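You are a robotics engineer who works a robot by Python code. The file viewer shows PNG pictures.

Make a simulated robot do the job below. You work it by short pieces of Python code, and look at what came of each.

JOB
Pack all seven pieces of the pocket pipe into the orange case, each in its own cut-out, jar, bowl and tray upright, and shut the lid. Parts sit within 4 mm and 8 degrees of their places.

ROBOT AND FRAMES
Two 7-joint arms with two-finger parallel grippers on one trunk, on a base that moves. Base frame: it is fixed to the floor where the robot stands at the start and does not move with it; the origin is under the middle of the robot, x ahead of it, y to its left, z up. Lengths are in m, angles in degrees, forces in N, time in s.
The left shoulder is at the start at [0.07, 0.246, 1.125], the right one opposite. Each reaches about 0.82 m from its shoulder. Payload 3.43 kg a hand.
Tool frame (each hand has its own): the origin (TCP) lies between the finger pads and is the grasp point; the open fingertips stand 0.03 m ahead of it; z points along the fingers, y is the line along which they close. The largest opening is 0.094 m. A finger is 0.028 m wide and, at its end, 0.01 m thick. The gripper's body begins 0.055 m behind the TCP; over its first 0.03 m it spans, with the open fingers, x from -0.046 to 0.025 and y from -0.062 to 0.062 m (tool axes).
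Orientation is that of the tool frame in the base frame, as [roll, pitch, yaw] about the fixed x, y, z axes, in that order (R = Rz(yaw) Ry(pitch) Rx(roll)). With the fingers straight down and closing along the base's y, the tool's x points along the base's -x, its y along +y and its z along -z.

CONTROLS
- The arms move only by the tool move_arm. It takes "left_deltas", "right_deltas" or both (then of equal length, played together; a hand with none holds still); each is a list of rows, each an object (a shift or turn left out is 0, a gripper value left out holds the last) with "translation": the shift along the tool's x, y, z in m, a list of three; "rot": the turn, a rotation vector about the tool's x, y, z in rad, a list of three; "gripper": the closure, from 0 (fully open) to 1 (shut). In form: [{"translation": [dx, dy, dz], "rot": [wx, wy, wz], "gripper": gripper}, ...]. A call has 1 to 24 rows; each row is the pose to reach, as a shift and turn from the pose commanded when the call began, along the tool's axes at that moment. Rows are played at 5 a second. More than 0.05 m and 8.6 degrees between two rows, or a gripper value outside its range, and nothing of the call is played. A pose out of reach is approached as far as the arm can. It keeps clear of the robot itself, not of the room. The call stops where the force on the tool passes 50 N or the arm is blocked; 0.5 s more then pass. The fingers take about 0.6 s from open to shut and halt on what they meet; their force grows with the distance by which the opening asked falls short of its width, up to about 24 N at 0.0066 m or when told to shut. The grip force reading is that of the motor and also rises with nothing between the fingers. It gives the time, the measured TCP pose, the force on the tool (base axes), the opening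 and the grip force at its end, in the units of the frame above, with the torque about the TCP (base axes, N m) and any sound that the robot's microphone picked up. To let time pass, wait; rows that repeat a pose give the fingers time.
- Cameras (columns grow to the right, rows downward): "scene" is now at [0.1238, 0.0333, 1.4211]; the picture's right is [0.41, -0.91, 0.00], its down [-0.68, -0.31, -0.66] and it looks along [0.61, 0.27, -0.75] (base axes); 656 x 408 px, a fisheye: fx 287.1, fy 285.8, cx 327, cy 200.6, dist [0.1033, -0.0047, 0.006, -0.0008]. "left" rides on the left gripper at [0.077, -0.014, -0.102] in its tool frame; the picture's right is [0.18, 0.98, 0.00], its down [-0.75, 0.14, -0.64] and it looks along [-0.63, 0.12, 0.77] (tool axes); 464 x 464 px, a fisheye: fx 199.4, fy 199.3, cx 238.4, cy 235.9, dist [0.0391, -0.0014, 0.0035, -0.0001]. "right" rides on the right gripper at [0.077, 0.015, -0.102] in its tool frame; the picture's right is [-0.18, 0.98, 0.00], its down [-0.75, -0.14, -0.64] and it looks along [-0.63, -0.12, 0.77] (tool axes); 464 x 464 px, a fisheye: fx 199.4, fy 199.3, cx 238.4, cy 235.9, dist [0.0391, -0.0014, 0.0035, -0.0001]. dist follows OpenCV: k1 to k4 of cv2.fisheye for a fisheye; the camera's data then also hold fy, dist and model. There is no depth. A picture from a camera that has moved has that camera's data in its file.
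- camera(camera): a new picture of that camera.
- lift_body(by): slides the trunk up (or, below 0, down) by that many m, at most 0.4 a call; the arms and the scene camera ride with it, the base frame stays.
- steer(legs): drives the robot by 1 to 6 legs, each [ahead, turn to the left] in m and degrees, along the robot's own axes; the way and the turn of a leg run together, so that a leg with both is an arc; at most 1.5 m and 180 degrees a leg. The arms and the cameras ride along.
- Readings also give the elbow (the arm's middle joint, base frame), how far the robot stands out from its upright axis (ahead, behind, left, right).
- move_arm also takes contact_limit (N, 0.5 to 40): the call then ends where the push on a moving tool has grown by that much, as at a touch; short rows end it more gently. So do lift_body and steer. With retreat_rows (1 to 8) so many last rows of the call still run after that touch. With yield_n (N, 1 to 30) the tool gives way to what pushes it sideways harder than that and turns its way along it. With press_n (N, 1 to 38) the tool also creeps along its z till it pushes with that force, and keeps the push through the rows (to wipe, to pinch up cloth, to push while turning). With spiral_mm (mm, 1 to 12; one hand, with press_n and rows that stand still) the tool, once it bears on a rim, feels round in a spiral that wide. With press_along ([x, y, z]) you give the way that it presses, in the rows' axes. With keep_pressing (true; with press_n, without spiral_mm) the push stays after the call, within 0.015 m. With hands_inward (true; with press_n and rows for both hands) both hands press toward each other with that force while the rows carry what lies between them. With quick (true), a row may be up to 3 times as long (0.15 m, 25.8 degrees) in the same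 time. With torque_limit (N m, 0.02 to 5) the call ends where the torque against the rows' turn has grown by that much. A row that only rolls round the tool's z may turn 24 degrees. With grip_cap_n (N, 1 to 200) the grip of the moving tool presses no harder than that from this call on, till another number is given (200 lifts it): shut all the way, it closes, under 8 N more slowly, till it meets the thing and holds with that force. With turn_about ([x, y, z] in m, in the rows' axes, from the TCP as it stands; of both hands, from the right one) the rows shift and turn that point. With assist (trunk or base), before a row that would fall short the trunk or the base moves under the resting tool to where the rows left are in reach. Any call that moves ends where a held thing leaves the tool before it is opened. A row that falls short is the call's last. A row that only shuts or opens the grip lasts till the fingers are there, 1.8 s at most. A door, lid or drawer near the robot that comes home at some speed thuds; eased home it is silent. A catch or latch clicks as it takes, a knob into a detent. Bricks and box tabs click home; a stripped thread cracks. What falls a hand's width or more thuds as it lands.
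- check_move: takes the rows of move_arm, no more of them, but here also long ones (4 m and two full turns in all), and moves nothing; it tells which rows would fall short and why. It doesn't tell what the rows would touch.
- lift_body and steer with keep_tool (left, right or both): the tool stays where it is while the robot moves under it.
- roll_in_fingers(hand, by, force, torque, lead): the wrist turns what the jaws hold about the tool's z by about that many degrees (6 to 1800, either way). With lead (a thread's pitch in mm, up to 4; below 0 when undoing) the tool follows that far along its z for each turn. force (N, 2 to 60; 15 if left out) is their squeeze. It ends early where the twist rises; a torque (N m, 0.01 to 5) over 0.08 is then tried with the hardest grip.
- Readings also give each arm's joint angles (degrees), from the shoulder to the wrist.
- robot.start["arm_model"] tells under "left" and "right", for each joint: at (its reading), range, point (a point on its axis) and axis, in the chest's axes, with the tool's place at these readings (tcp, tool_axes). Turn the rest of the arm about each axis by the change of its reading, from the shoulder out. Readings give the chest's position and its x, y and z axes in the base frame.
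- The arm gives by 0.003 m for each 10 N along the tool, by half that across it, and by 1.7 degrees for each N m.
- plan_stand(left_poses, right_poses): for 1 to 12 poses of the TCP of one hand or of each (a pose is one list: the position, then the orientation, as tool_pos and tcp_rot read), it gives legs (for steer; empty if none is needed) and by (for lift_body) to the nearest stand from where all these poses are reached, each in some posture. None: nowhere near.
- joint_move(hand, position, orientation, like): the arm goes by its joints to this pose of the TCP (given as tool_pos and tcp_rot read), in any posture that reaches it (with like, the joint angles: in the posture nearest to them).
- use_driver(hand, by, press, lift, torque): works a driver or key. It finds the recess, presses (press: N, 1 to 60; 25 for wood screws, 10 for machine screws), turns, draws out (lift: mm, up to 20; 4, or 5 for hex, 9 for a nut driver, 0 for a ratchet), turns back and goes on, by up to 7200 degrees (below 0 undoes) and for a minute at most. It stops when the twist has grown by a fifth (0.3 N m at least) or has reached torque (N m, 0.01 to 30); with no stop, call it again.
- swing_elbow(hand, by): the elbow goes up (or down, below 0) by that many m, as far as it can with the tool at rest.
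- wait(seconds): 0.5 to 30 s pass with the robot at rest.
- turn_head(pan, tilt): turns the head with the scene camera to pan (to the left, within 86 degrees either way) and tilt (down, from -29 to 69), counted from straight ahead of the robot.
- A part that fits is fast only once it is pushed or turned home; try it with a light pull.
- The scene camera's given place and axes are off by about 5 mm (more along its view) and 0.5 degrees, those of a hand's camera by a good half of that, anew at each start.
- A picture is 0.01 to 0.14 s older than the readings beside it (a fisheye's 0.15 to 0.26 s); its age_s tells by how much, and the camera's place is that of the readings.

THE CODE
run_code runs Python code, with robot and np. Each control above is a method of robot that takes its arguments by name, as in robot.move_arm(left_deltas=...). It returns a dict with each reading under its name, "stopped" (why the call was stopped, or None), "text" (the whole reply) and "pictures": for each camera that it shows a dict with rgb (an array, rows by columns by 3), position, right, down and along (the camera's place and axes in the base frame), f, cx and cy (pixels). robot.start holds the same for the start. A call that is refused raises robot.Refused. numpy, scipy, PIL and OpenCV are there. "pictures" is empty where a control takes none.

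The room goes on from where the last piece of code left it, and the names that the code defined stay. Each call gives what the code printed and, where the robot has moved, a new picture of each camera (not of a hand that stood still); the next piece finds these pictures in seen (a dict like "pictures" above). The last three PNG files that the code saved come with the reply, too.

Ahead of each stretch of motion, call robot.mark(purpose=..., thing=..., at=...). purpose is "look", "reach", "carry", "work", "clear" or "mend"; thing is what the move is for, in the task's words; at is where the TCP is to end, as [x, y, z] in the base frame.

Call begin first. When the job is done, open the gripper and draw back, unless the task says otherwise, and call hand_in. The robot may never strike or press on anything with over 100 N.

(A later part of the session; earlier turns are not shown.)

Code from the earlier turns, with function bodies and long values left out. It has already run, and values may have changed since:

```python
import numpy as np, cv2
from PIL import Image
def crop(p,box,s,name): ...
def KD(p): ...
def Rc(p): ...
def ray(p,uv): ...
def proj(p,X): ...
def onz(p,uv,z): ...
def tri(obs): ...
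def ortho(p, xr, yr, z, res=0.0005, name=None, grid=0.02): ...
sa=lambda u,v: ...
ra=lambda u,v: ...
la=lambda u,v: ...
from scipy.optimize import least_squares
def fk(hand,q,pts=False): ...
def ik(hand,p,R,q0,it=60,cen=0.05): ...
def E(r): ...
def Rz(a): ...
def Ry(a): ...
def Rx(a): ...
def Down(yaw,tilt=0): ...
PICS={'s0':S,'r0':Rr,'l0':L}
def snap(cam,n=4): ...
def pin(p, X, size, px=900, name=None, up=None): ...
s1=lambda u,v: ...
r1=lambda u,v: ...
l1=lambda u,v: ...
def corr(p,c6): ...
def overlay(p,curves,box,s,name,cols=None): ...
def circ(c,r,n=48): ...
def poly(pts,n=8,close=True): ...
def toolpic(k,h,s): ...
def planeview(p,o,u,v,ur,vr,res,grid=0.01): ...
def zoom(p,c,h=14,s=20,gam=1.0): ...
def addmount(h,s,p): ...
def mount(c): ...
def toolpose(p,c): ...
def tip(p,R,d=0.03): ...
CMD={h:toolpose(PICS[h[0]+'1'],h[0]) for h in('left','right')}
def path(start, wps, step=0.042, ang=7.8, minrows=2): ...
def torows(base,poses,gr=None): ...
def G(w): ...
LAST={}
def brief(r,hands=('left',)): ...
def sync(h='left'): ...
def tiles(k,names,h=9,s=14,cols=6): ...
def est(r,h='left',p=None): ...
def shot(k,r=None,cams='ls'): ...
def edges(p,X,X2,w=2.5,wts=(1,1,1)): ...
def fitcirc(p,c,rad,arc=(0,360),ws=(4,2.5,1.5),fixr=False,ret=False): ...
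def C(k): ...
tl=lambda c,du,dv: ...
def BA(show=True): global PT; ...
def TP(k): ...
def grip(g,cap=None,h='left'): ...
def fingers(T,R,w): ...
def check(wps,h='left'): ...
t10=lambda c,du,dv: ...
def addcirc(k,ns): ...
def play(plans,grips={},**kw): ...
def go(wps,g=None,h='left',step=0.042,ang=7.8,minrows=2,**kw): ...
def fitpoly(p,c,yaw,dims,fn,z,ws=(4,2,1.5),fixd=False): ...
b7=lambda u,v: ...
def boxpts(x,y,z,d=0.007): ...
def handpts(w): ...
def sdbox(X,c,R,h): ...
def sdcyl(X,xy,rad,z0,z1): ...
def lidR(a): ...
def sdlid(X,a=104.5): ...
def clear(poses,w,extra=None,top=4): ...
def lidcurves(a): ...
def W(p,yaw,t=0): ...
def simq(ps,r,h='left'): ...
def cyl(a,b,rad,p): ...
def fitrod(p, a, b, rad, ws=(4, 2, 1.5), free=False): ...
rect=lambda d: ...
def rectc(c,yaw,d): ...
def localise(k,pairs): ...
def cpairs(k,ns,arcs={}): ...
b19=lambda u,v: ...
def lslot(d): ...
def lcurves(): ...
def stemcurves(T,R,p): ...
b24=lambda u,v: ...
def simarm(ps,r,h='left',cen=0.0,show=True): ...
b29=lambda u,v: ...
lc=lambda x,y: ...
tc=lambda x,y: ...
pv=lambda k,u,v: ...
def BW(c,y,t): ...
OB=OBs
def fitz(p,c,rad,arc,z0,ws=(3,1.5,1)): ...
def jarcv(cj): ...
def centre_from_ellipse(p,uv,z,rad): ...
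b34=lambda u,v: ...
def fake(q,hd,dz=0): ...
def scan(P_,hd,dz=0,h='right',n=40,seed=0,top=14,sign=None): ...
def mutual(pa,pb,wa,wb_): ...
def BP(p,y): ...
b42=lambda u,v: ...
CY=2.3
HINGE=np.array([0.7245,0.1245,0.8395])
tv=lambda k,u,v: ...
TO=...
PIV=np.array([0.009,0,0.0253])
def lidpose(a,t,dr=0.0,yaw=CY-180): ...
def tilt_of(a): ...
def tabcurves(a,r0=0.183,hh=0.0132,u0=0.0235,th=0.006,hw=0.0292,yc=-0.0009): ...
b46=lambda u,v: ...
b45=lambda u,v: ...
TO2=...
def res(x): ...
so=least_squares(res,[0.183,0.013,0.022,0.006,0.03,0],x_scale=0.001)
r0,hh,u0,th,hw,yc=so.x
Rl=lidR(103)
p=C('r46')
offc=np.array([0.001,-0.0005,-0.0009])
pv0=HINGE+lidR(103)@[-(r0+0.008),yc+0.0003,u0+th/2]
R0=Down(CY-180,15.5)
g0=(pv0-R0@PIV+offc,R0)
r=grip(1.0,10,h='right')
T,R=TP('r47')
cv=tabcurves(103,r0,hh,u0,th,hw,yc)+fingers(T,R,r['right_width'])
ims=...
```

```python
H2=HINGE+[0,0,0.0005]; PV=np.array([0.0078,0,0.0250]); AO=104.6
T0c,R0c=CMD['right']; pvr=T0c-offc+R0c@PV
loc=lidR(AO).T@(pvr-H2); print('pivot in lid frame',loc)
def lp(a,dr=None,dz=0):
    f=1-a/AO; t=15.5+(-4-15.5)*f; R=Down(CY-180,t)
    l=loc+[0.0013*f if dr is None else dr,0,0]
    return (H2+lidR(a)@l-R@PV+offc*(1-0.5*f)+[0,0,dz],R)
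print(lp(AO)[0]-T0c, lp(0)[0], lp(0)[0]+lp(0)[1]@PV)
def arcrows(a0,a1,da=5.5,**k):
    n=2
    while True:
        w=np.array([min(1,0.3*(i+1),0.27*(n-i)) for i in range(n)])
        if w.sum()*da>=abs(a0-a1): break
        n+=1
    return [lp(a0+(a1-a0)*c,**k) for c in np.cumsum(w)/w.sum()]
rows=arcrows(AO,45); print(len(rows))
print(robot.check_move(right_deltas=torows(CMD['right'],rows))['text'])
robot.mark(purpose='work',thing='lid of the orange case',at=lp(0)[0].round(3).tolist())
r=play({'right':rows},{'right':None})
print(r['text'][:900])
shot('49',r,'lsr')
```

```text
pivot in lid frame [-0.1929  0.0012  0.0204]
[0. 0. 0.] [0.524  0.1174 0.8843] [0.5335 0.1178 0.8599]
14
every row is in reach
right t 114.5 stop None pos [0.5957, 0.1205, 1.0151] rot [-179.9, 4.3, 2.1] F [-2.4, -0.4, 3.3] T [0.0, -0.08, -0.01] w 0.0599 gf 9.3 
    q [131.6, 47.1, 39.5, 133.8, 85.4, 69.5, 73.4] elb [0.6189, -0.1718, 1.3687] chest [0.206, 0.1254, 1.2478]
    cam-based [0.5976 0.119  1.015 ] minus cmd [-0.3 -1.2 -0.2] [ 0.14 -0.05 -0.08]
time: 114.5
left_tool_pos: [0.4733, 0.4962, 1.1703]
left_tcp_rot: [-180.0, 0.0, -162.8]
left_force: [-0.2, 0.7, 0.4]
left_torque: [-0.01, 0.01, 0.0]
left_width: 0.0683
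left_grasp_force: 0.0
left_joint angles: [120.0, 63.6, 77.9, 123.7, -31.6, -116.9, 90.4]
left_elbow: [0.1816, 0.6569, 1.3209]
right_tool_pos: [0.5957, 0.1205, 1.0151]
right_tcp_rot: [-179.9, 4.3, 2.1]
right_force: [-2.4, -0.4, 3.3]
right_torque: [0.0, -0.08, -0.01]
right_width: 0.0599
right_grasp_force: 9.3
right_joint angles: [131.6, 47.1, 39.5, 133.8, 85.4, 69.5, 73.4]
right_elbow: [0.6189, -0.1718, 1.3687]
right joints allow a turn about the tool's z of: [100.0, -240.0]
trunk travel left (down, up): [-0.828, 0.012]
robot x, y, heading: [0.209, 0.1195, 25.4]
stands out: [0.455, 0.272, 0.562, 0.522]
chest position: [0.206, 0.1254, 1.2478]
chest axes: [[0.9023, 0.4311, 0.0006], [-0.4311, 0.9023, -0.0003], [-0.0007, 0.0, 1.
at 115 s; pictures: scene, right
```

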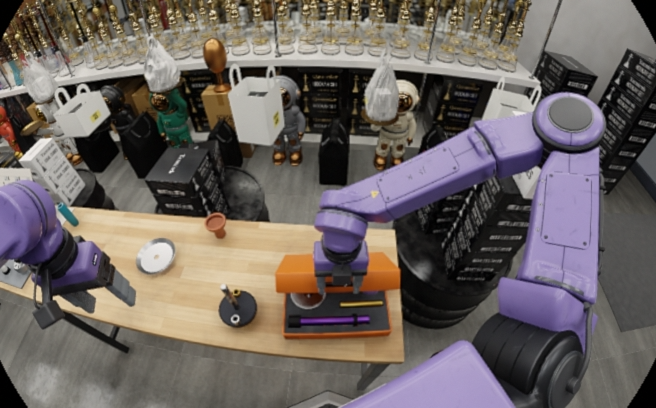

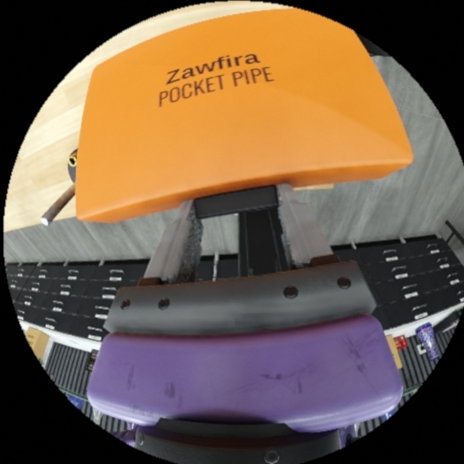

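```python
a=overlay(C('s48'),lidcurves(104.6),(260,190,420,350),5,None); b=overlay(C('s49'),lidcurves(45),(260,190,420,350),5,None)
Image.fromarray(np.hstack([a,b])).save('a.png')
a=overlay(C('l48'),lidcurves(104.6),(0,70,160,280),4,None); b=overlay(C('l49'),lidcurves(45),(0,70,160,280),4,None)
Image.fromarray(np.hstack([a,b])).save('b.png')
T,R,_=est(r,'right')
overlay(C('r49'),lidcurves(45)+tabcurves(45,u0=0.018)+fingers(T,R,0.06),(130,150,350,300),6,'c.png')
for k in('s48','s49'):
    print(k,proj(C(k),np.array([HINGE+lidR(0)@[-0.181,s*0.135,0] for s in(-1,1)])))
```

```text
s48 [[392.2583 330.4597]
 [281.8032 334.1162]]
s49 [[392.1649 330.1918]
 [281.7952 333.8523]]
at 115 s; pictures: a.png, b.png, c.png
```

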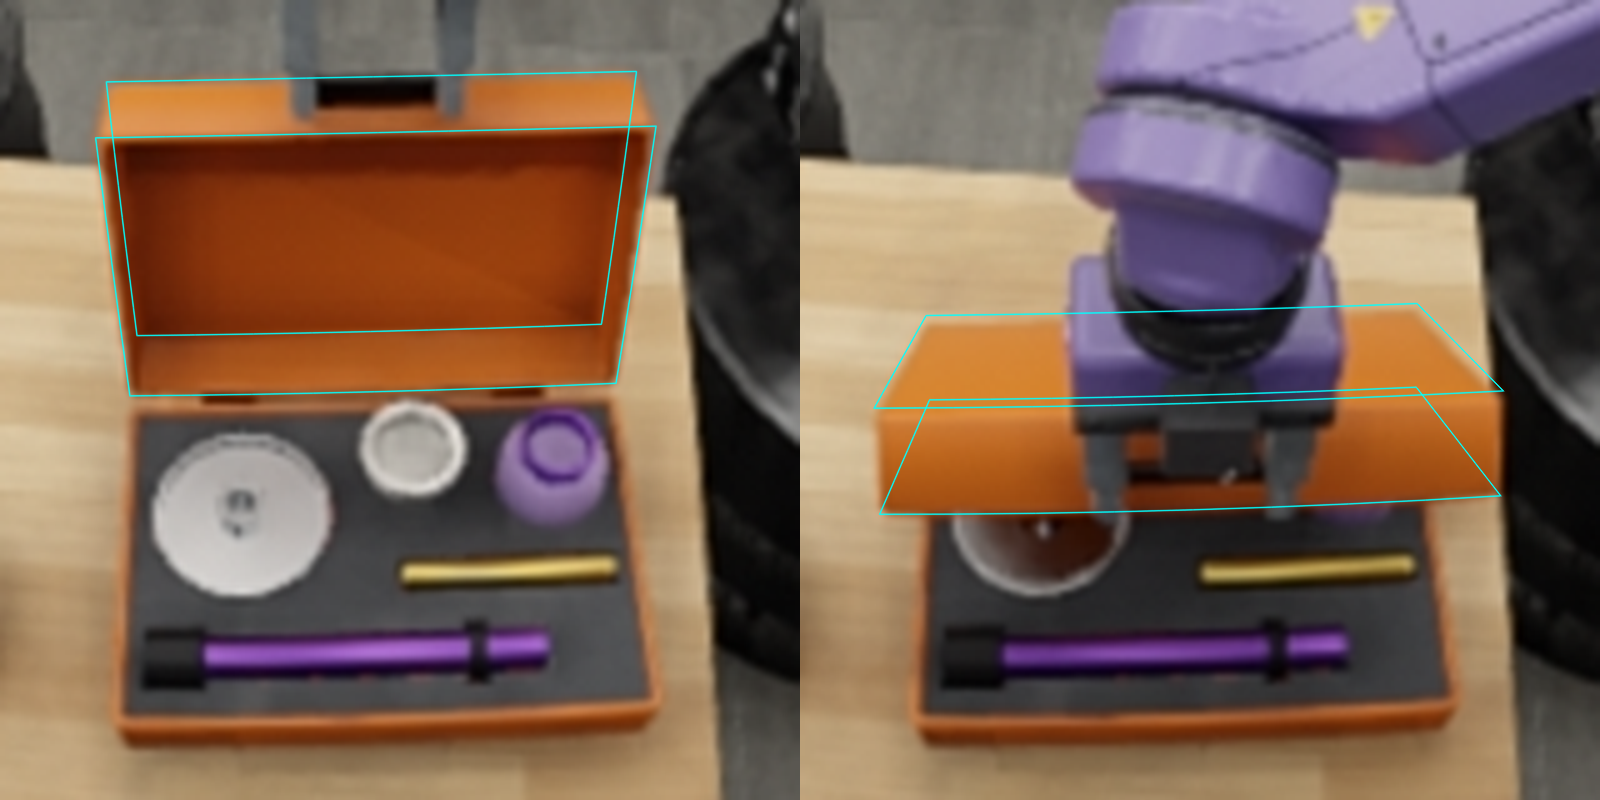

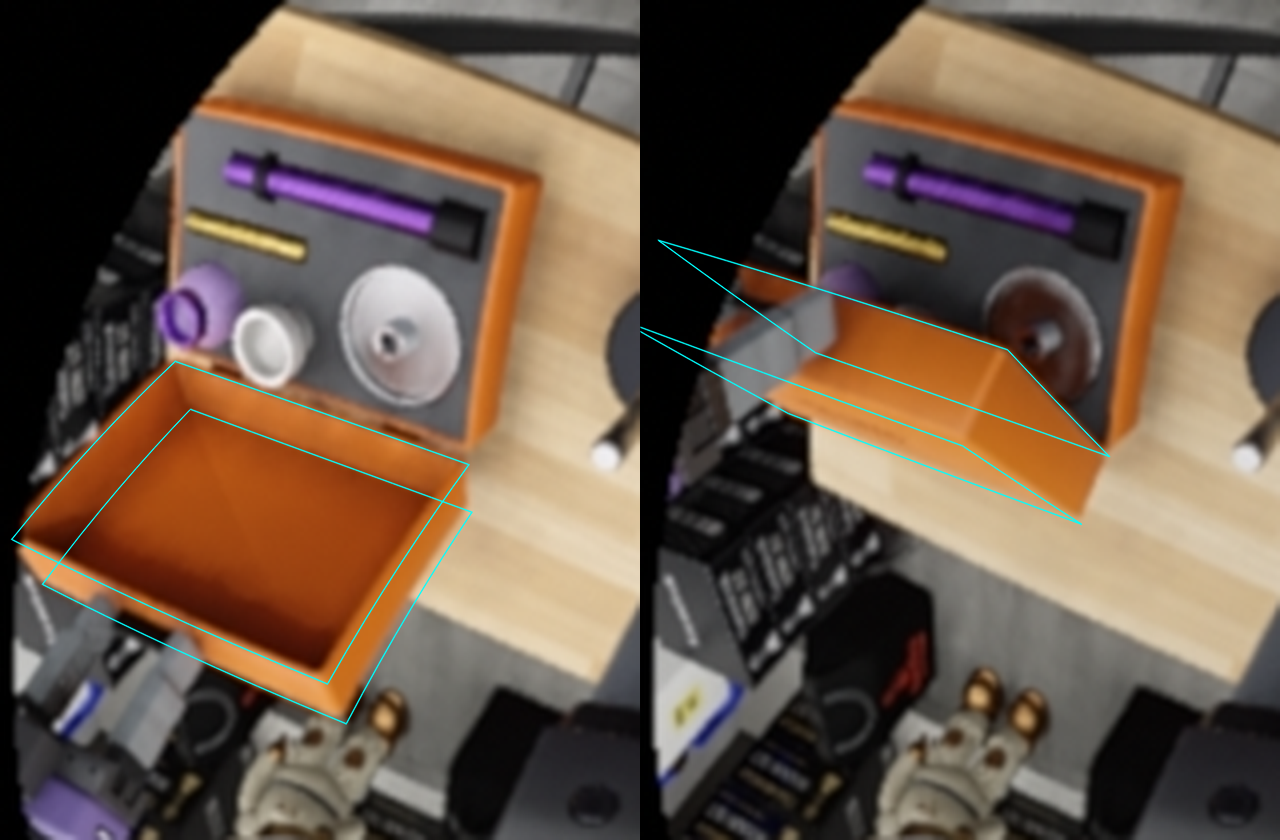

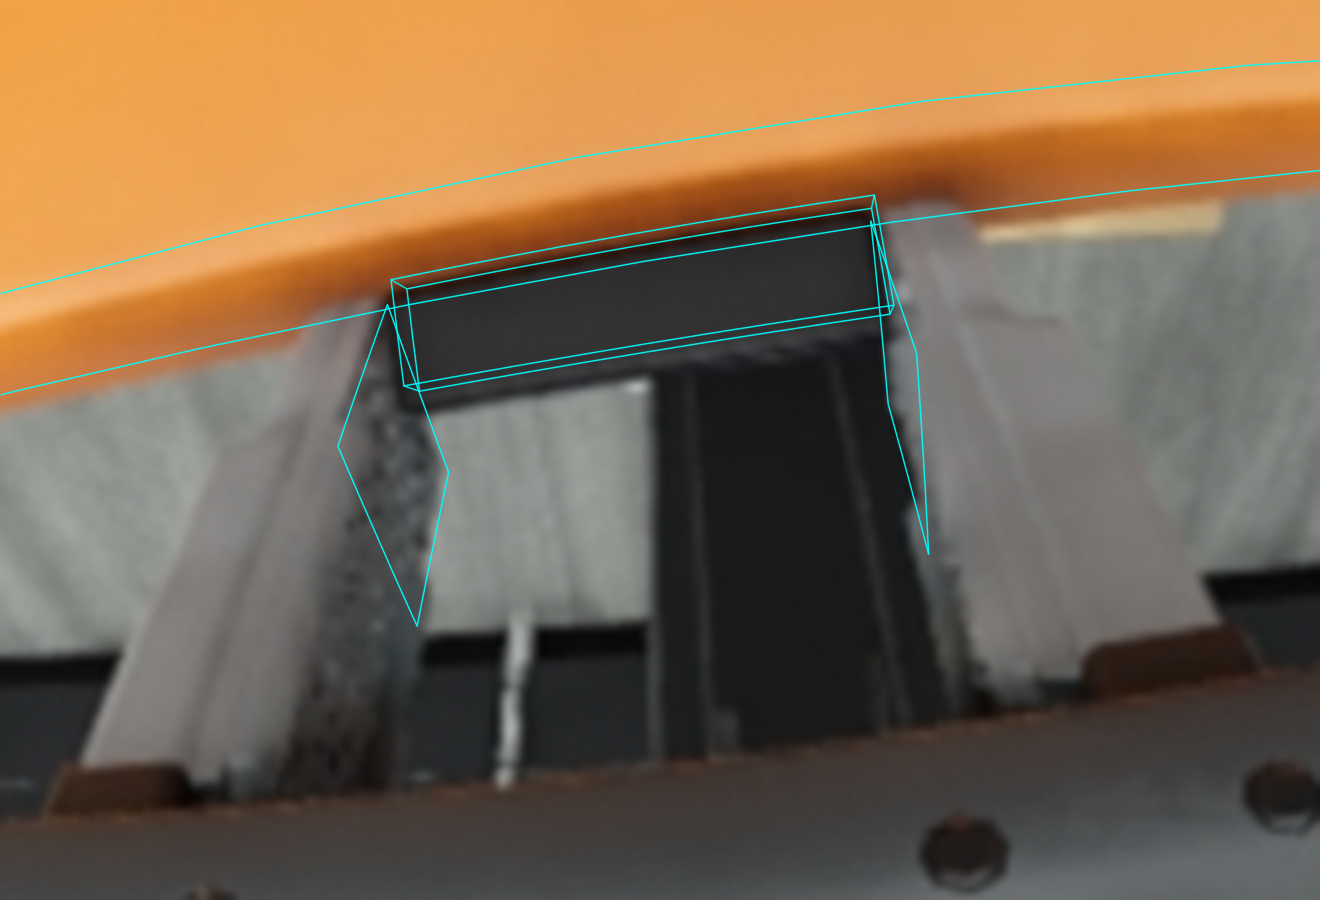

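```python
rows=arcrows(45,7,dr=-0.0003); print(len(rows))
t=robot.check_move(right_deltas=torows(CMD['right'],rows+[lp(3,dr=-0.0003),lp(-1,dr=-0.0003)]))['text']; print(t)
assert t.startswith('every row')
r=play({'right':rows},{'right':None})
F=np.array(r['right_force'])
if not r['stopped'] and np.linalg.norm(F)<8:
    rows=[lp(a,dr=-0.0003) for a in(5.6,4.2,2.9,1.8,0.9,0.2,-0.4,-0.9)]
    r=play({'right':rows},{'right':None},contact_limit=6)
print(r['text'][:1400])
shot('50',r,'lsr')
```

```text
10
every row is in reach
right t 116.9 stop None pos [0.5265, 0.1164, 0.9073] rot [-180.0, -3.0, 2.4] F [0.4, -1.1, -0.2] T [-0.14, -0.1, 0.02] w 0.0599 gf 9.7 
    q [112.9, 32.3, 36.1, 139.5, 51.1, 59.5, 114.4] elb [0.6594, -0.0878, 1.3257] chest [0.2084, 0.1253, 1.248]
    cam-based [0.5269 0.1176 0.9085] minus cmd [-0.   0.1  0.6] [ 0.11 -0.22  0.06]
right t 118.9 stop stopped in row 7 (right hand): the force on the tool changed by as much as was asked; the commanded pose now lies on the row's line, as far along as the tool got pos [0.5239, 0.1169, 0.8878] rot [180.0, -4.2, 2.3] F [-0.5, 0.1, 0.2] T [-0.35, 0.03, 0.04] w 0.0597 gf 9.1 
    q [108.5, 29.7, 35.5, 137.8, 44.7, 60.3, 119.3] elb [0.6613, -0.0713, 1.3056] chest [0.2084, 0.125, 1.2479]
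    cam-based [0.524  0.1157 0.8878] minus cmd [ 2.  -1.7  6.5] [ 0.03 -0.11 -0.01]
time: 118.9
left_tool_pos: [0.474, 0.4959, 1.1704]
left_tcp_rot: [-180.0, 0.0, -162.8]
left_force: [0.2, 0.0, 0.4]
left_torque: [-0.01, 0.01, 0.0]
left_width: 0.0683
left_grasp_force: 0.0
left_joint angles: [120.0, 63.6, 77.9, 123.7, -31.6, -116.9, 90.4]
left_elbow: [0.1816, 0.6569, 1.3209]
right_tool_pos: [0.5239, 0.1169, 0.8878]
right_tcp_rot: [180.0, -4.2, 2.3]
right_force: [-0.5, 0.1, 0.2]
rig
NOTE stopped in row 7 (right hand) the force on the tool changed by as much as was asked; the commanded pose now lies on the row's line, as far along as the tool got
time: 118.9
left_tool_pos: [0.474, 0.4959, 1.1704]
left_tcp_rot: [-180.0, 0.0, -162.8]
left_force: [0.2, 0.0, 0.4]
left_torque: [-0.01, 0.01, 0.0]
left_width: 0.0683
left_grasp_force: 0.0
left_joint angles: [120.0, 63.6, 77.9, 123.7, -31.6, -116.9, 90.4]
left_elbow: [0.1816, 0.6569, 1.3209]
right_tool_pos: [0.5239, 0.1169, 0.8878]
right_tcp_rot: [180.0, -4.2, 2.3]
right_force: [-0.5, 0.1, 0.2]
right_torque: [-0.35, 0.03, 0.04]
right_width: 0.0597
right_grasp_force: 9.1
right_joint angles: [108.5, 29.7, 35.5, 137.8, 44.7, 60.3, 119.3]
right_elbow: [0.6613, -0.0713, 1.3056]
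right joints allow a turn about the tool's z of: [160.0, -180.0]
trunk travel left (down, up): [-0.828, 0.012]
robot x, y, heading: [0.209, 0.1195, 25.4]
stands out: [0.456, 0.272, 0.562, 0.45]
chest position: [0.2084, 0.125, 1.2479]
chest axes: [[0.9023, 0.4311, 0.0], [-0.4311, 0.9023, 0.0], [0.0, 0.0, 1.0]]
head pan, tilt: [-25.0, 47.9]
stopped in row 7 (right hand): the force on the tool changed by as much as was asked; the commanded pose now lies on the row's line, as far along as the tool got
at 119 s; pictures: scene, right
```

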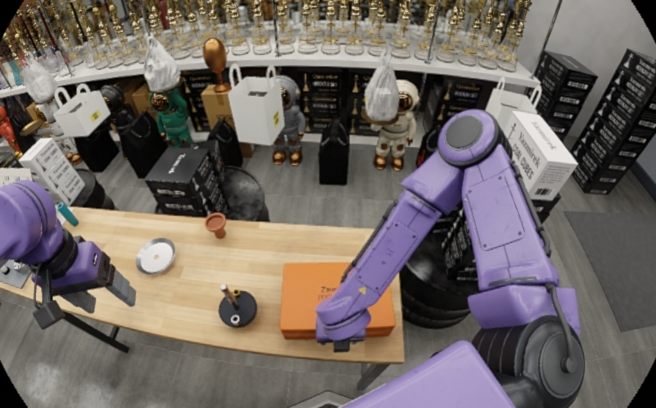

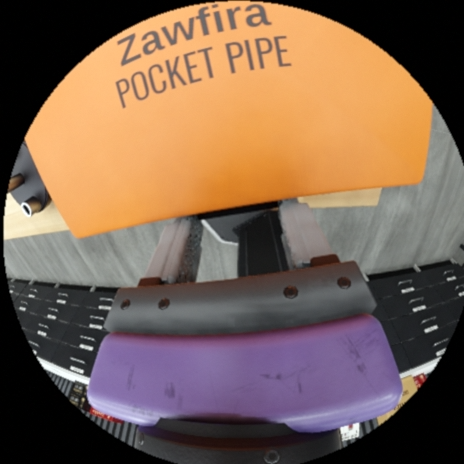

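```python
def crop(k,box,s): return np.array(Image.fromarray(PICS[k]['rgb']).crop(box).resize((int((box[2]-box[0])*s),int((box[3]-box[1])*s)),Image.LANCZOS))
Image.fromarray(np.hstack([crop('l48',(70,70,150,200),8),crop('l50',(70,70,150,200),8)])).save('a.png')
Image.fromarray(np.vstack([crop('s48',(265,290,415,355),9),crop('s50',(265,290,415,355),9)])).save('b.png')
T,R,_=est(r,'right')
a=overlay(C('l50'),lidcurves(0),(20,70,160,210),6,None)
b=overlay(C('r50'),lidcurves(0)+tabcurves(0,u0=0.018)+fingers(T,R,0.06),(140,130,350,340),4,None)
Image.fromarray(np.hstack([a,b])).save('c.png')
```

```text
at 119 s; pictures: a.png, b.png, c.png
```

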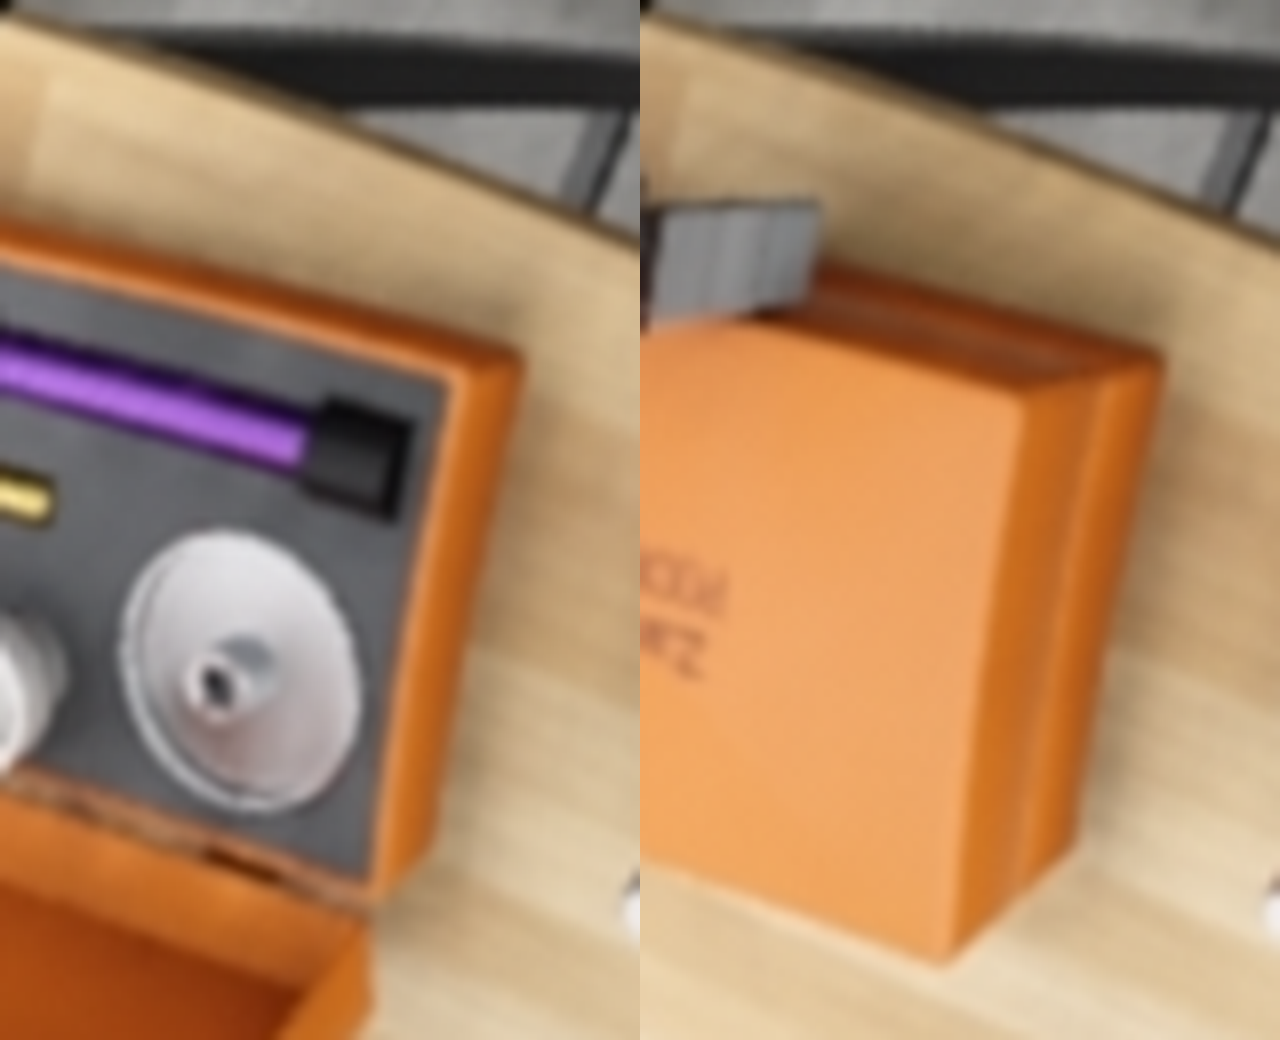

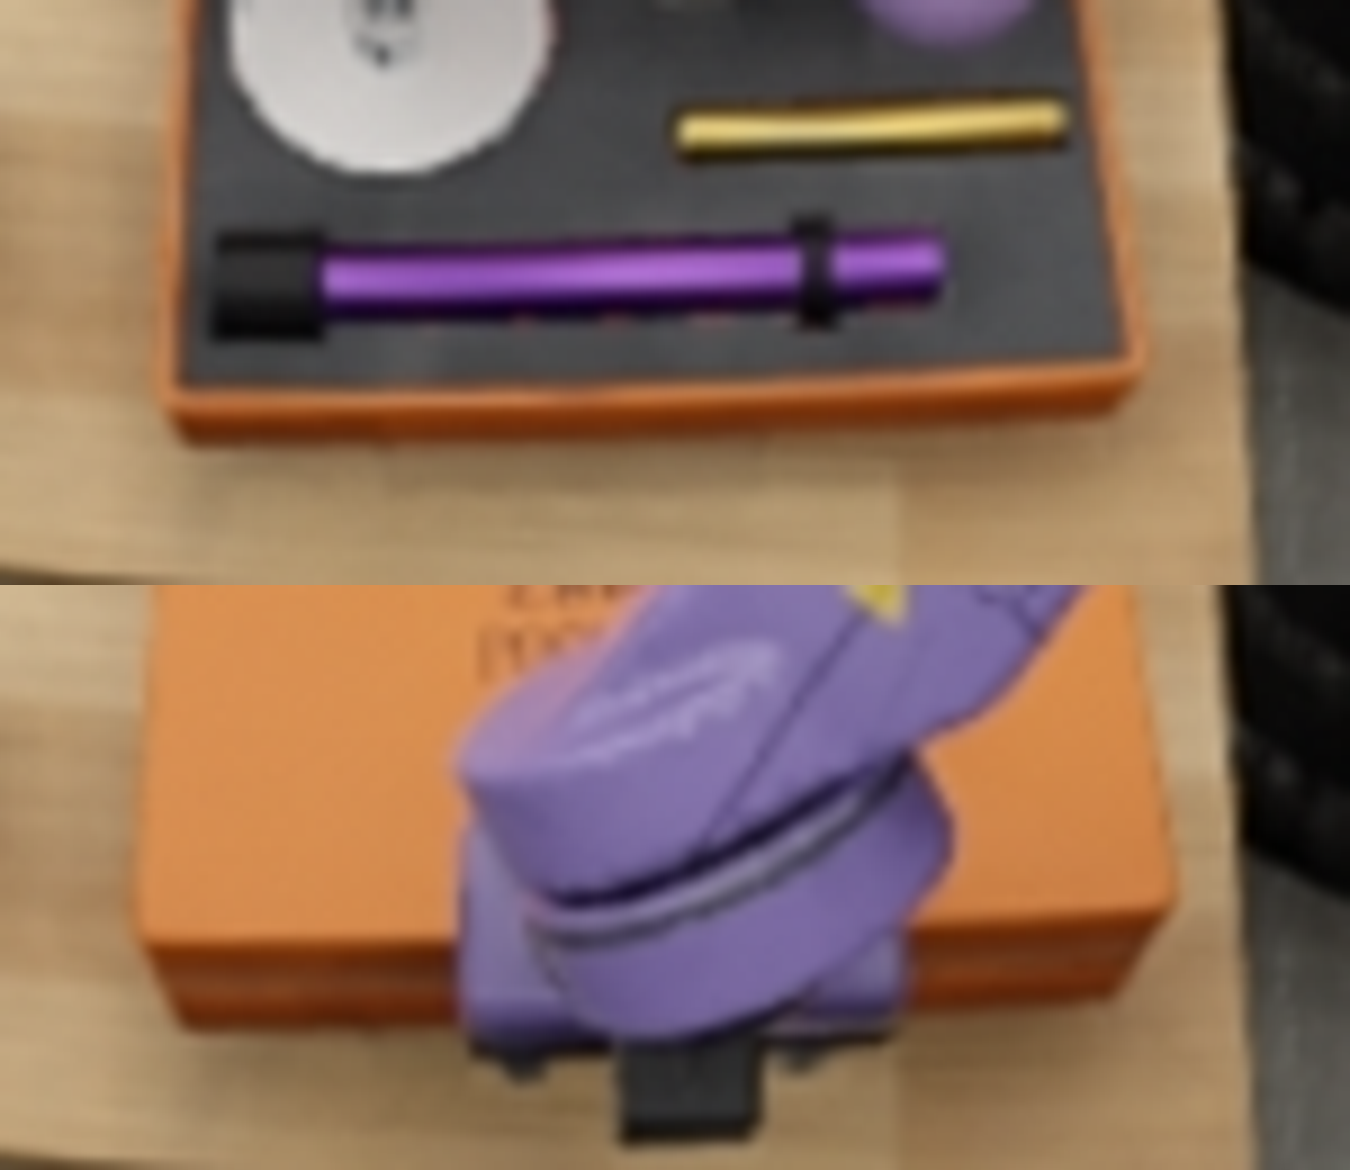

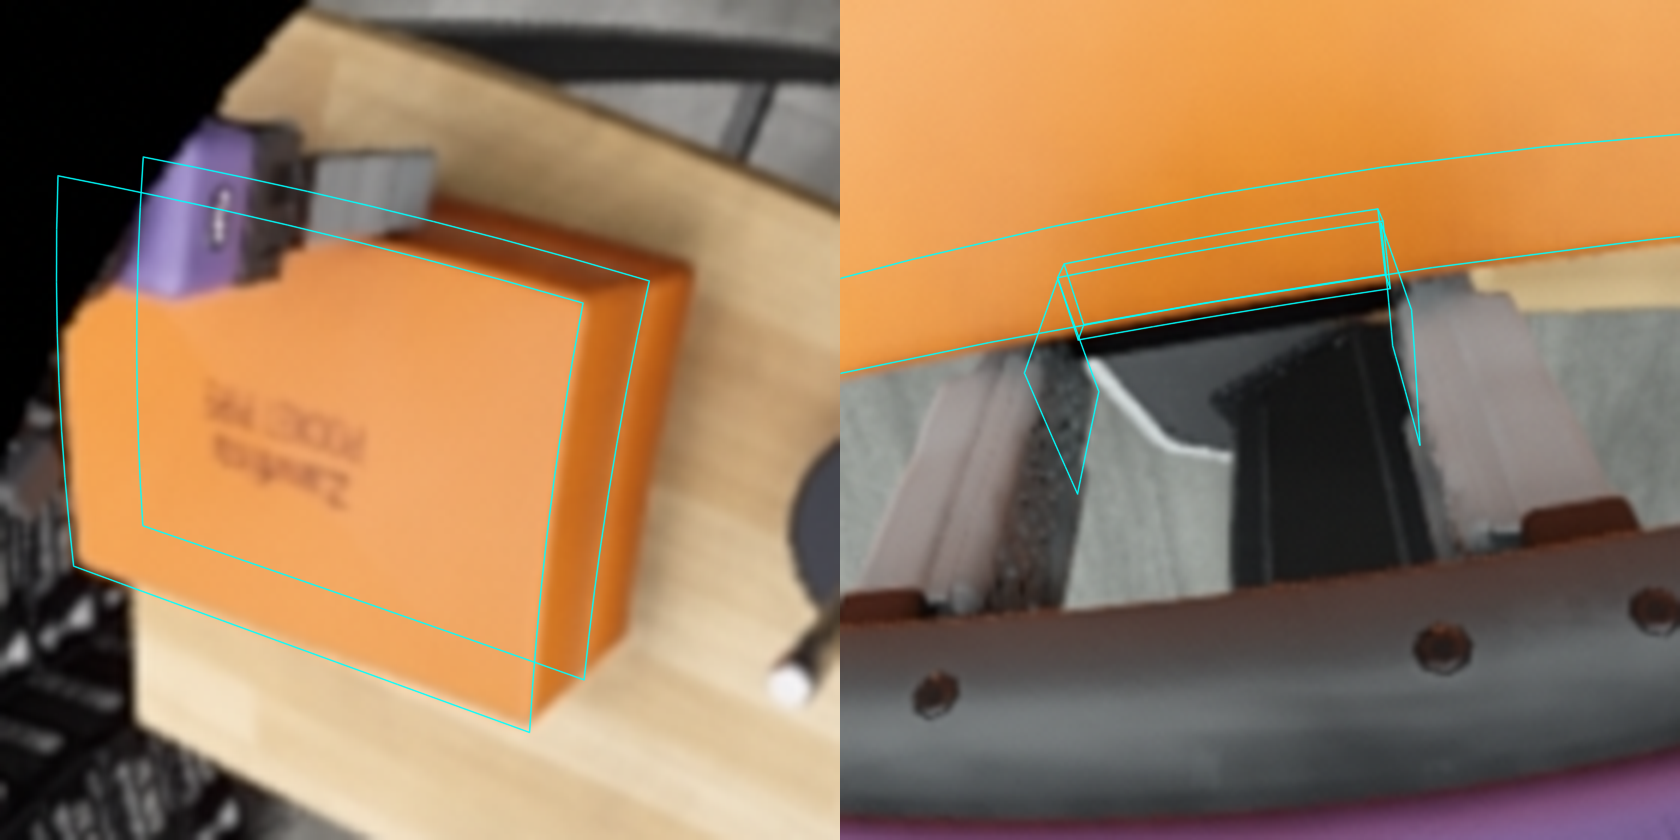

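```python
PICS['l50']=snap('left',10); PICS['r50']=snap('right',4); PICS['s50']=snap('scene',6)
from scipy.ndimage import map_coordinates
p=C('l50'); im=p['rgb'].astype(float)
xs=np.linspace(-0.19,0.01,801); zs=np.linspace(0.06,-0.05,441)
X,Z=np.meshgrid(xs,zs); Pw=HINGE+np.c_[X.ravel(),np.full(X.size,0.135),Z.ravel()]@lidR(0).T
uv=proj(p,Pw); o=np.stack([map_coordinates(im[...,c],[uv[:,1],uv[:,0]],order=3) for c in range(3)],-1).reshape(len(zs),len(xs),3)
g=o.mean(-1); gg=np.clip((g-90)/(180-90),0,1)*255
Image.fromarray(np.vstack([np.clip(o,0,255),np.repeat(gg[...,None],3,-1)]).astype(np.uint8)).save('a.png')
for x0 in np.arange(-0.17,-0.01,0.02):
    m=(xs>x0)&(xs<x0+0.02); pr=g[:,m].mean(1); b=o[:,m,2].mean(1)
    s=(zs<0.015)&(zs>-0.015); t=(zs>0.035)
    print(round(x0,2),'seam peak',round(pr[s].max()-pr[(zs>0.015)&(zs<0.03)].mean(),1),'at',round(zs[s][pr[s].argmax()]*1000,1),'top edge',round(zs[t][np.abs(np.gradient(b))[t].argmax()]*1000,1))
print([ (k,v) for k,v in r.items() if 'sound' in k.lower() or 'heard' in k.lower()])
```

```text
-0.17 seam peak 13.7 at -2.8 top edge 44.5
-0.15 seam peak 13.4 at -1.3 top edge 45.0
-0.13 seam peak 12.5 at -1.3 top edge 45.2
-0.11 seam peak 12.9 at -1.3 top edge 45.2
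-0.09 seam peak 10.3 at -0.8 top edge 45.5
-0.07 seam peak 10.4 at 0.5 top edge 45.5
-0.05 seam peak 12.2 at 1.5 top edge 45.5
-0.03 seam peak 10.4 at 3.0 top edge 46.0
[]
at 119 s; pictures: a.png
```

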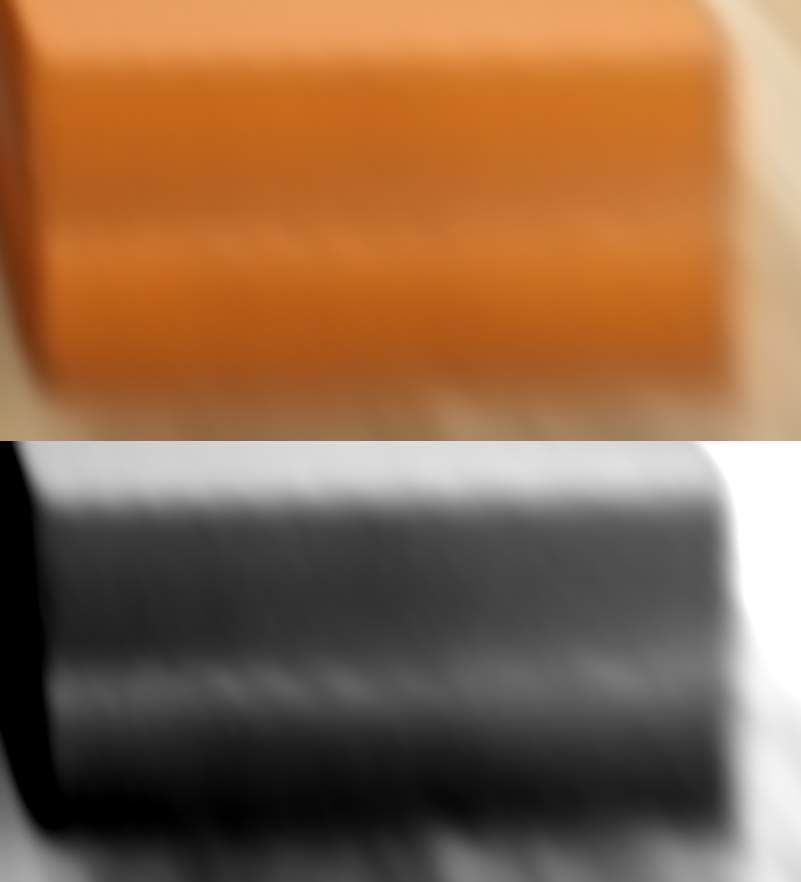

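```python
def rect(k):
    p=C(k); im=p['rgb'].astype(float); uv=proj(p,Pw)
    return np.stack([map_coordinates(im[...,c],[uv[:,1],uv[:,0]],order=3) for c in range(3)],-1).reshape(len(zs),len(xs),3)
o0=rect('l48'); o1=rect('l50')
for x0 in np.arange(-0.17,-0.01,0.02):
    m=(xs>x0)&(xs<x0+0.02); rr=o0[:,m,0].mean(1); s=(zs<0.025)&(zs>-0.015)
    b=o1[:,m,2].mean(1); t=zs>0.035; u=zs<-0.025
    print(round(x0,2),'rim peak',round(zs[s][rr[s].argmax()]*1000,1),'rim inner',round(zs[s][np.gradient(rr)[s].argmax()]*1000,1),'lid top',round(zs[t][np.abs(np.gradient(b))[t].argmax()]*1000,1),'bottom',round(zs[u][np.gradient(b)[u].argmax()]*1000,1))
Image.fromarray(np.clip(np.vstack([o0,o1]),0,255).astype(np.uint8)).save('a.png')
# right camera: the lid's top rectified on a level plane; parallel sides mean a level lid
p=C('r50'); im=p['rgb'].astype(float)
x2=np.linspace(0.0,-0.2,601); y2=np.linspace(0.16,-0.16,961); Y,X2=np.meshgrid(y2,x2)
uv=proj(p,HINGE+np.c_[X2.ravel(),Y.ravel(),np.full(Y.size,0.046)]@lidR(0).T)
o2=np.stack([map_coordinates(im[...,c],[uv[:,1],uv[:,0]],order=3) for c in range(3)],-1).reshape(len(x2),len(y2),3)
Image.fromarray(np.clip(o2,0,255).astype(np.uint8)).save('b.png')
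sat=o2[...,0]-o2[...,2]
for x0 in np.arange(-0.175,-0.08,0.01):
    m=(x2>x0)&(x2<x0+0.008); d=np.gradient(sat[m].mean(0)); a=(y2>0.125)&(y2<0.148); b=(y2<-0.125)&(y2>-0.148)
    yl=y2[a][d[a].argmax()]; yr=y2[b][d[b].argmin()]; print(round(x0,3),round(yl*1000,1),round(yr*1000,1),round((yl-yr)*1000,1))
```

```text
-0.17 rim peak 2.0 rim inner 10.7 lid top 44.5 bottom -40.8
-0.15 rim peak 2.2 rim inner 10.5 lid top 45.0 bottom -40.0
-0.13 rim peak 2.5 rim inner 11.5 lid top 45.2 bottom -40.8
-0.11 rim peak 2.5 rim inner 11.7 lid top 45.2 bottom -39.3
-0.09 rim peak 2.7 rim inner 12.2 lid top 45.5 bottom -38.5
-0.07 rim peak 2.5 rim inner 12.0 lid top 45.5 bottom -40.0
-0.05 rim peak 2.5 rim inner 12.2 lid top 45.5 bottom -37.3
-0.03 rim peak 1.5 rim inner 10.0 lid top 46.0 bottom -38.3
-0.175 136.7 -137.0 273.7
-0.165 136.7 -137.0 273.7
-0.155 137.0 -137.0 274.0
-0.145 137.3 -137.0 274.3
-0.135 137.3 -137.0 274.3
-0.125 137.0 -132.3 269.3
-0.115 137.0 -125.3 262.3
-0.105 137.0 -134.7 271.7
-0.095 136.7 -136.0 272.7
-0.085 128.3 -133.7 262.0
at 119 s; pictures: a.png, b.png
```

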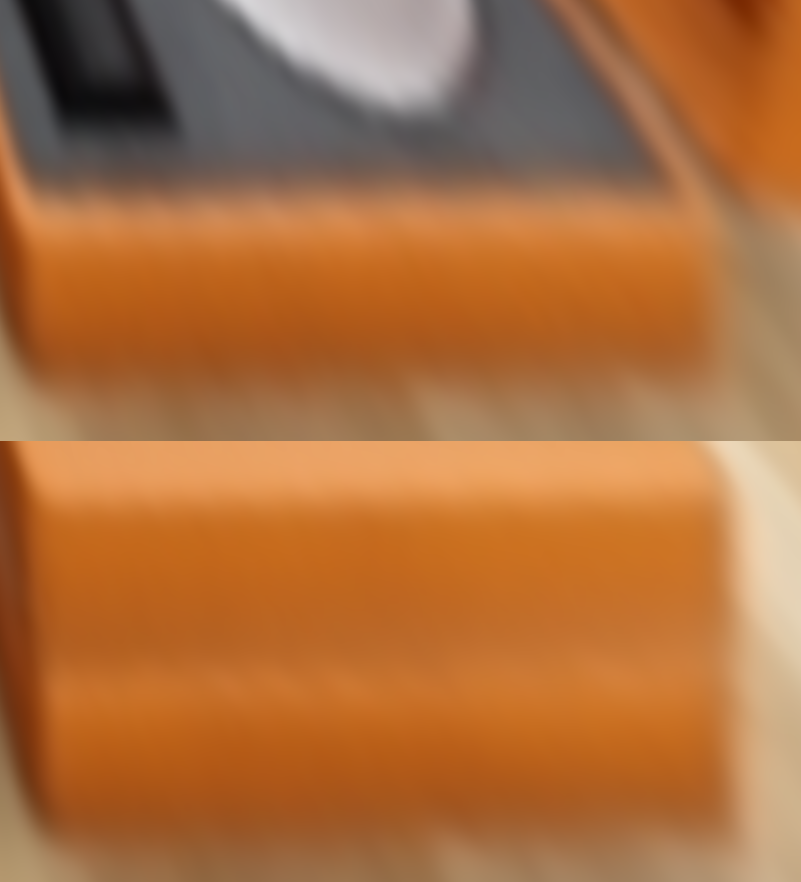

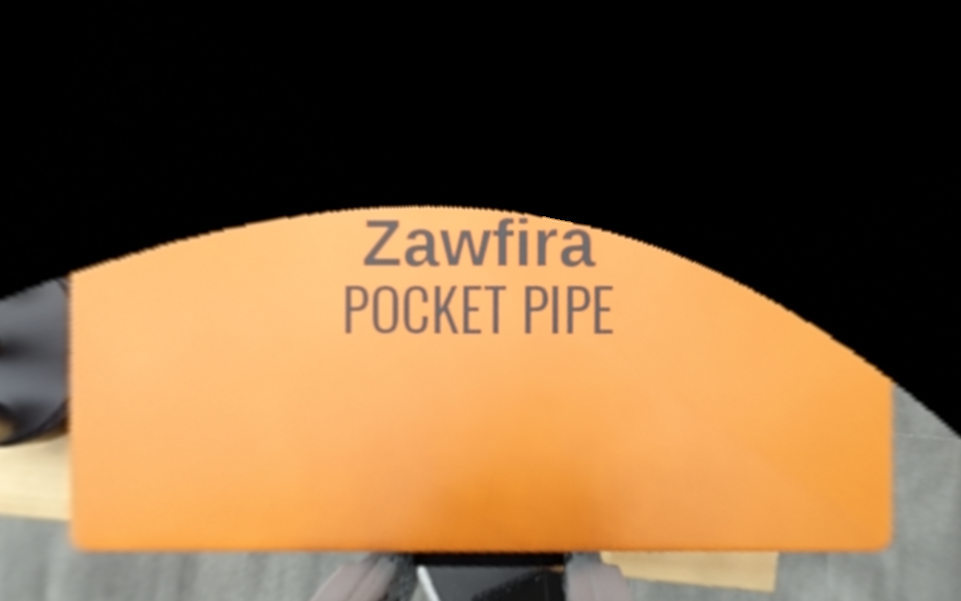

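```python
T,R=CMD['right']
wps=[(T+[-0.004,0,0.04],R),(T+[-0.005,-0.03,0.10],Down(CY-180,-2)),(T+[0.0,-0.17,0.17],Down(CY-180,0))]
ok=check(wps,'right')
if ok:
    robot.mark(purpose='clear',thing='lid of the orange case',at=wps[-1][0].round(3).tolist())
    r=grip(G(0.078),h='right')
    assert r['right_width']>0.07
    r=play({'right':path(CMD['right'],wps)},{'right':None})
    print(r['text'][-400:])
    shot('51',r,'lsr')
```

```text
9 rows: right hand would fall short: row 3, 4, 5, 6, 7, 8, 9 (row 3: joint 4 at its end (1 is at the shoulder); short by 0.035 m and 1.0 degrees; no clear posture reaches the last pose from here; it does with the base -0.1 m ahead and 0.0 to the left and the trunk moved by -0.15; with assist the robot looks for a place from which the rows are in reach)
at 119 s; pictures: scene
```

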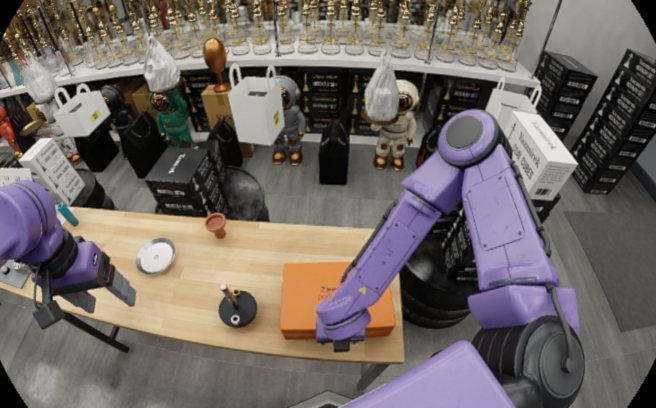

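```python
T,R=CMD['right']
OB['lid']=lambda X: np.min([sdbox(X,HINGE+lidR(0)@np.array([-0.092,0,0.024]),lidR(0),np.array([0.0915,0.137,0.024]))],0)
wps=[(T+[-0.006,0,0.035],Down(CY-180,0)),(T+[0.012,0,0.09],Down(CY-180,6)),(T+[0.06,-0.01,0.17],Down(CY-180,10))]
ok=check(wps,'right'); ps=path(CMD['right'],wps)
dense=path(CMD['right'],wps,step=0.005,ang=1)
print(clear(dense[:1],0.078),clear(dense[4:],0.078),clear(dense[12:],0.078)); simarm(ps,LAST['r'],'right')
if ok:
    robot.mark(purpose='clear',thing='lid of the orange case',at=wps[-1][0].round(3).tolist())
    r=grip(G(0.078),h='right')
    assert r['right_width']>0.07
    r=play({'right':ps},{'right':None})
    print(r['text'][-400:])
    shot('51',r,'lsr')
```

```text
7 rows: every row is in reach
[('finger-lid', 2, 0), ('finger-case', 22, 0), ('body-lid', 58, 0), ('cam-lid', 92, 0)] [('finger-lid', 8, 0), ('finger-case', 40, 0), ('body-lid', 76, 0), ('cam-lid', 107, 0)] [('finger-lid', 30, 0), ('finger-case', 78, 0), ('body-lid', 114, 0), ('finger-jar', 129, 0)]
0 [111.  32.  36. 140.  49.  60. 116.] 0.0 [ 0.66 -0.08  1.32] {'post': 244, 'lid': 147, 'table': 235}
2 [125.  41.  38. 141.  76.  61.  93.] 0.0 [ 0.64 -0.14  1.36] {'post': 271, 'lid': 212, 'table': 302}
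4 [135.  49.  39. 138.  91.  71.  72.] 0.0 [ 0.61 -0.18  1.38] {'post': 310, 'lid': 273, 'table': 362}
6 [139.  52.  39. 135.  95.  77.  64.] 0.0 [ 0.6  -0.2   1.38] {'post': 332, 'lid': 297, 'table': 387}
right t 119.4 stop None pos [0.524, 0.1171, 0.8877] rot [180.0, -4.2, 2.3] F [-0.5, 0.2, 0.3] T [0.02, -0.02, 0.0] w 0.0777 gf 0.0 
    q [108.5, 29.7, 35.5, 137.8, 44.7, 60.3, 119.3] elb [0.6642, -0.0732, 1.3082] chest [0.2084, 0.1252, 1.248]
    cam-based [0.524  0.1158 0.8877] minus cmd [-0.   0.2 -0.1] [-0.01  0.01 -0.  ]
NOTE left_mean force [-0.05, 0.35, 0.01]
NOTE right_mean force [0.28, -0.26, 0.28]
right t 121.4 stop None pos [0.5832, 0.1074, 1.0566] rot [180.0, 10.3, 2.2] F [0.4, 0.0, -0.3] T [0.01, 0.0, -0.01] w 0.0777 gf 0.0 
    q [137.0, 52.9, 41.2, 134.9, 93.1, 78.6, 63.7] elb [0.6064, -0.2016, 1.3716] chest [0.2084, 0.125, 1.248]
    cam-based [0.5823 0.1064 1.0578] minus cmd [-1.7  0.7 -0. ] [ 0.03  0.5  -0.  ]
8.6, 63.7]
right_elbow: [0.6064, -0.2016, 1.3716]
right joints allow a turn about the tool's z of: [110.0, -230.0]
trunk travel left (down, up): [-0.828, 0.012]
robot x, y, heading: [0.209, 0.1195, 25.4]
stands out: [0.456, 0.272, 0.561, 0.541]
chest position: [0.2084, 0.125, 1.248]
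chest axes: [[0.9023, 0.4311, -0.0001], [-0.4311, 0.9023, 0.0001], [0.0001, 0.0, 1.0]]
head pan, tilt: [-25.0, 47.9]
at 121 s; pictures: scene, right
```

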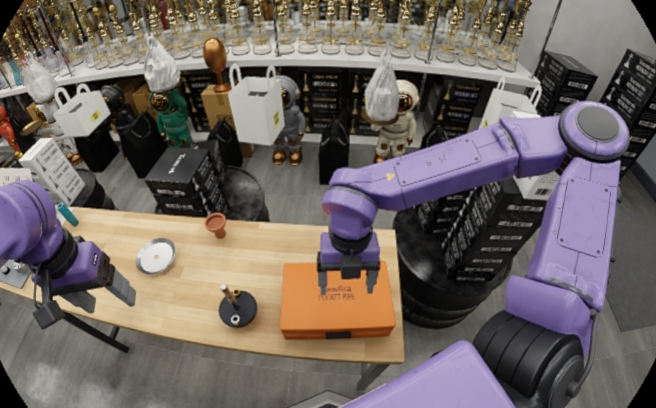

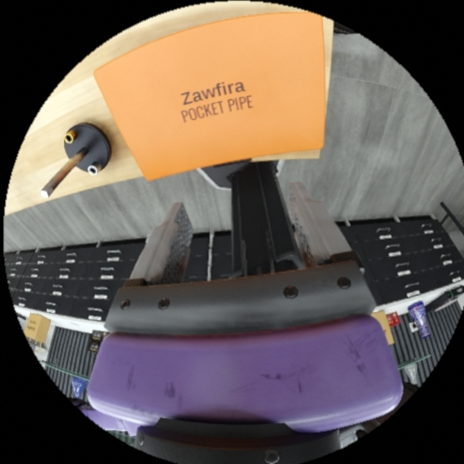

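```python
PICS['l51']=snap('left',8)
o3=rect('l51')
for x0 in np.arange(-0.17,-0.01,0.03):
    m=(xs>x0)&(xs<x0+0.02); t=zs>0.035
    print(round(x0,2),[round(zs[t][np.abs(np.gradient(o[:,m,2].mean(1)))[t].argmax()]*1000,1) for o in(o1,o3)])
Image.fromarray(crop('s51',(110,190,420,370),5)).save('a.png')
Image.fromarray(crop('l51',(10,60,230,240),5)).save('b.png')
```

```text
-0.17 [np.float64(44.5), np.float64(44.8)]
-0.14 [np.float64(45.0), np.float64(45.0)]
-0.11 [np.float64(45.2), np.float64(45.2)]
-0.08 [np.float64(45.5), np.float64(45.5)]
-0.05 [np.float64(45.5), np.float64(45.8)]
-0.02 [np.float64(46.5), np.float64(47.0)]
at 121 s; pictures: a.png, b.png
```

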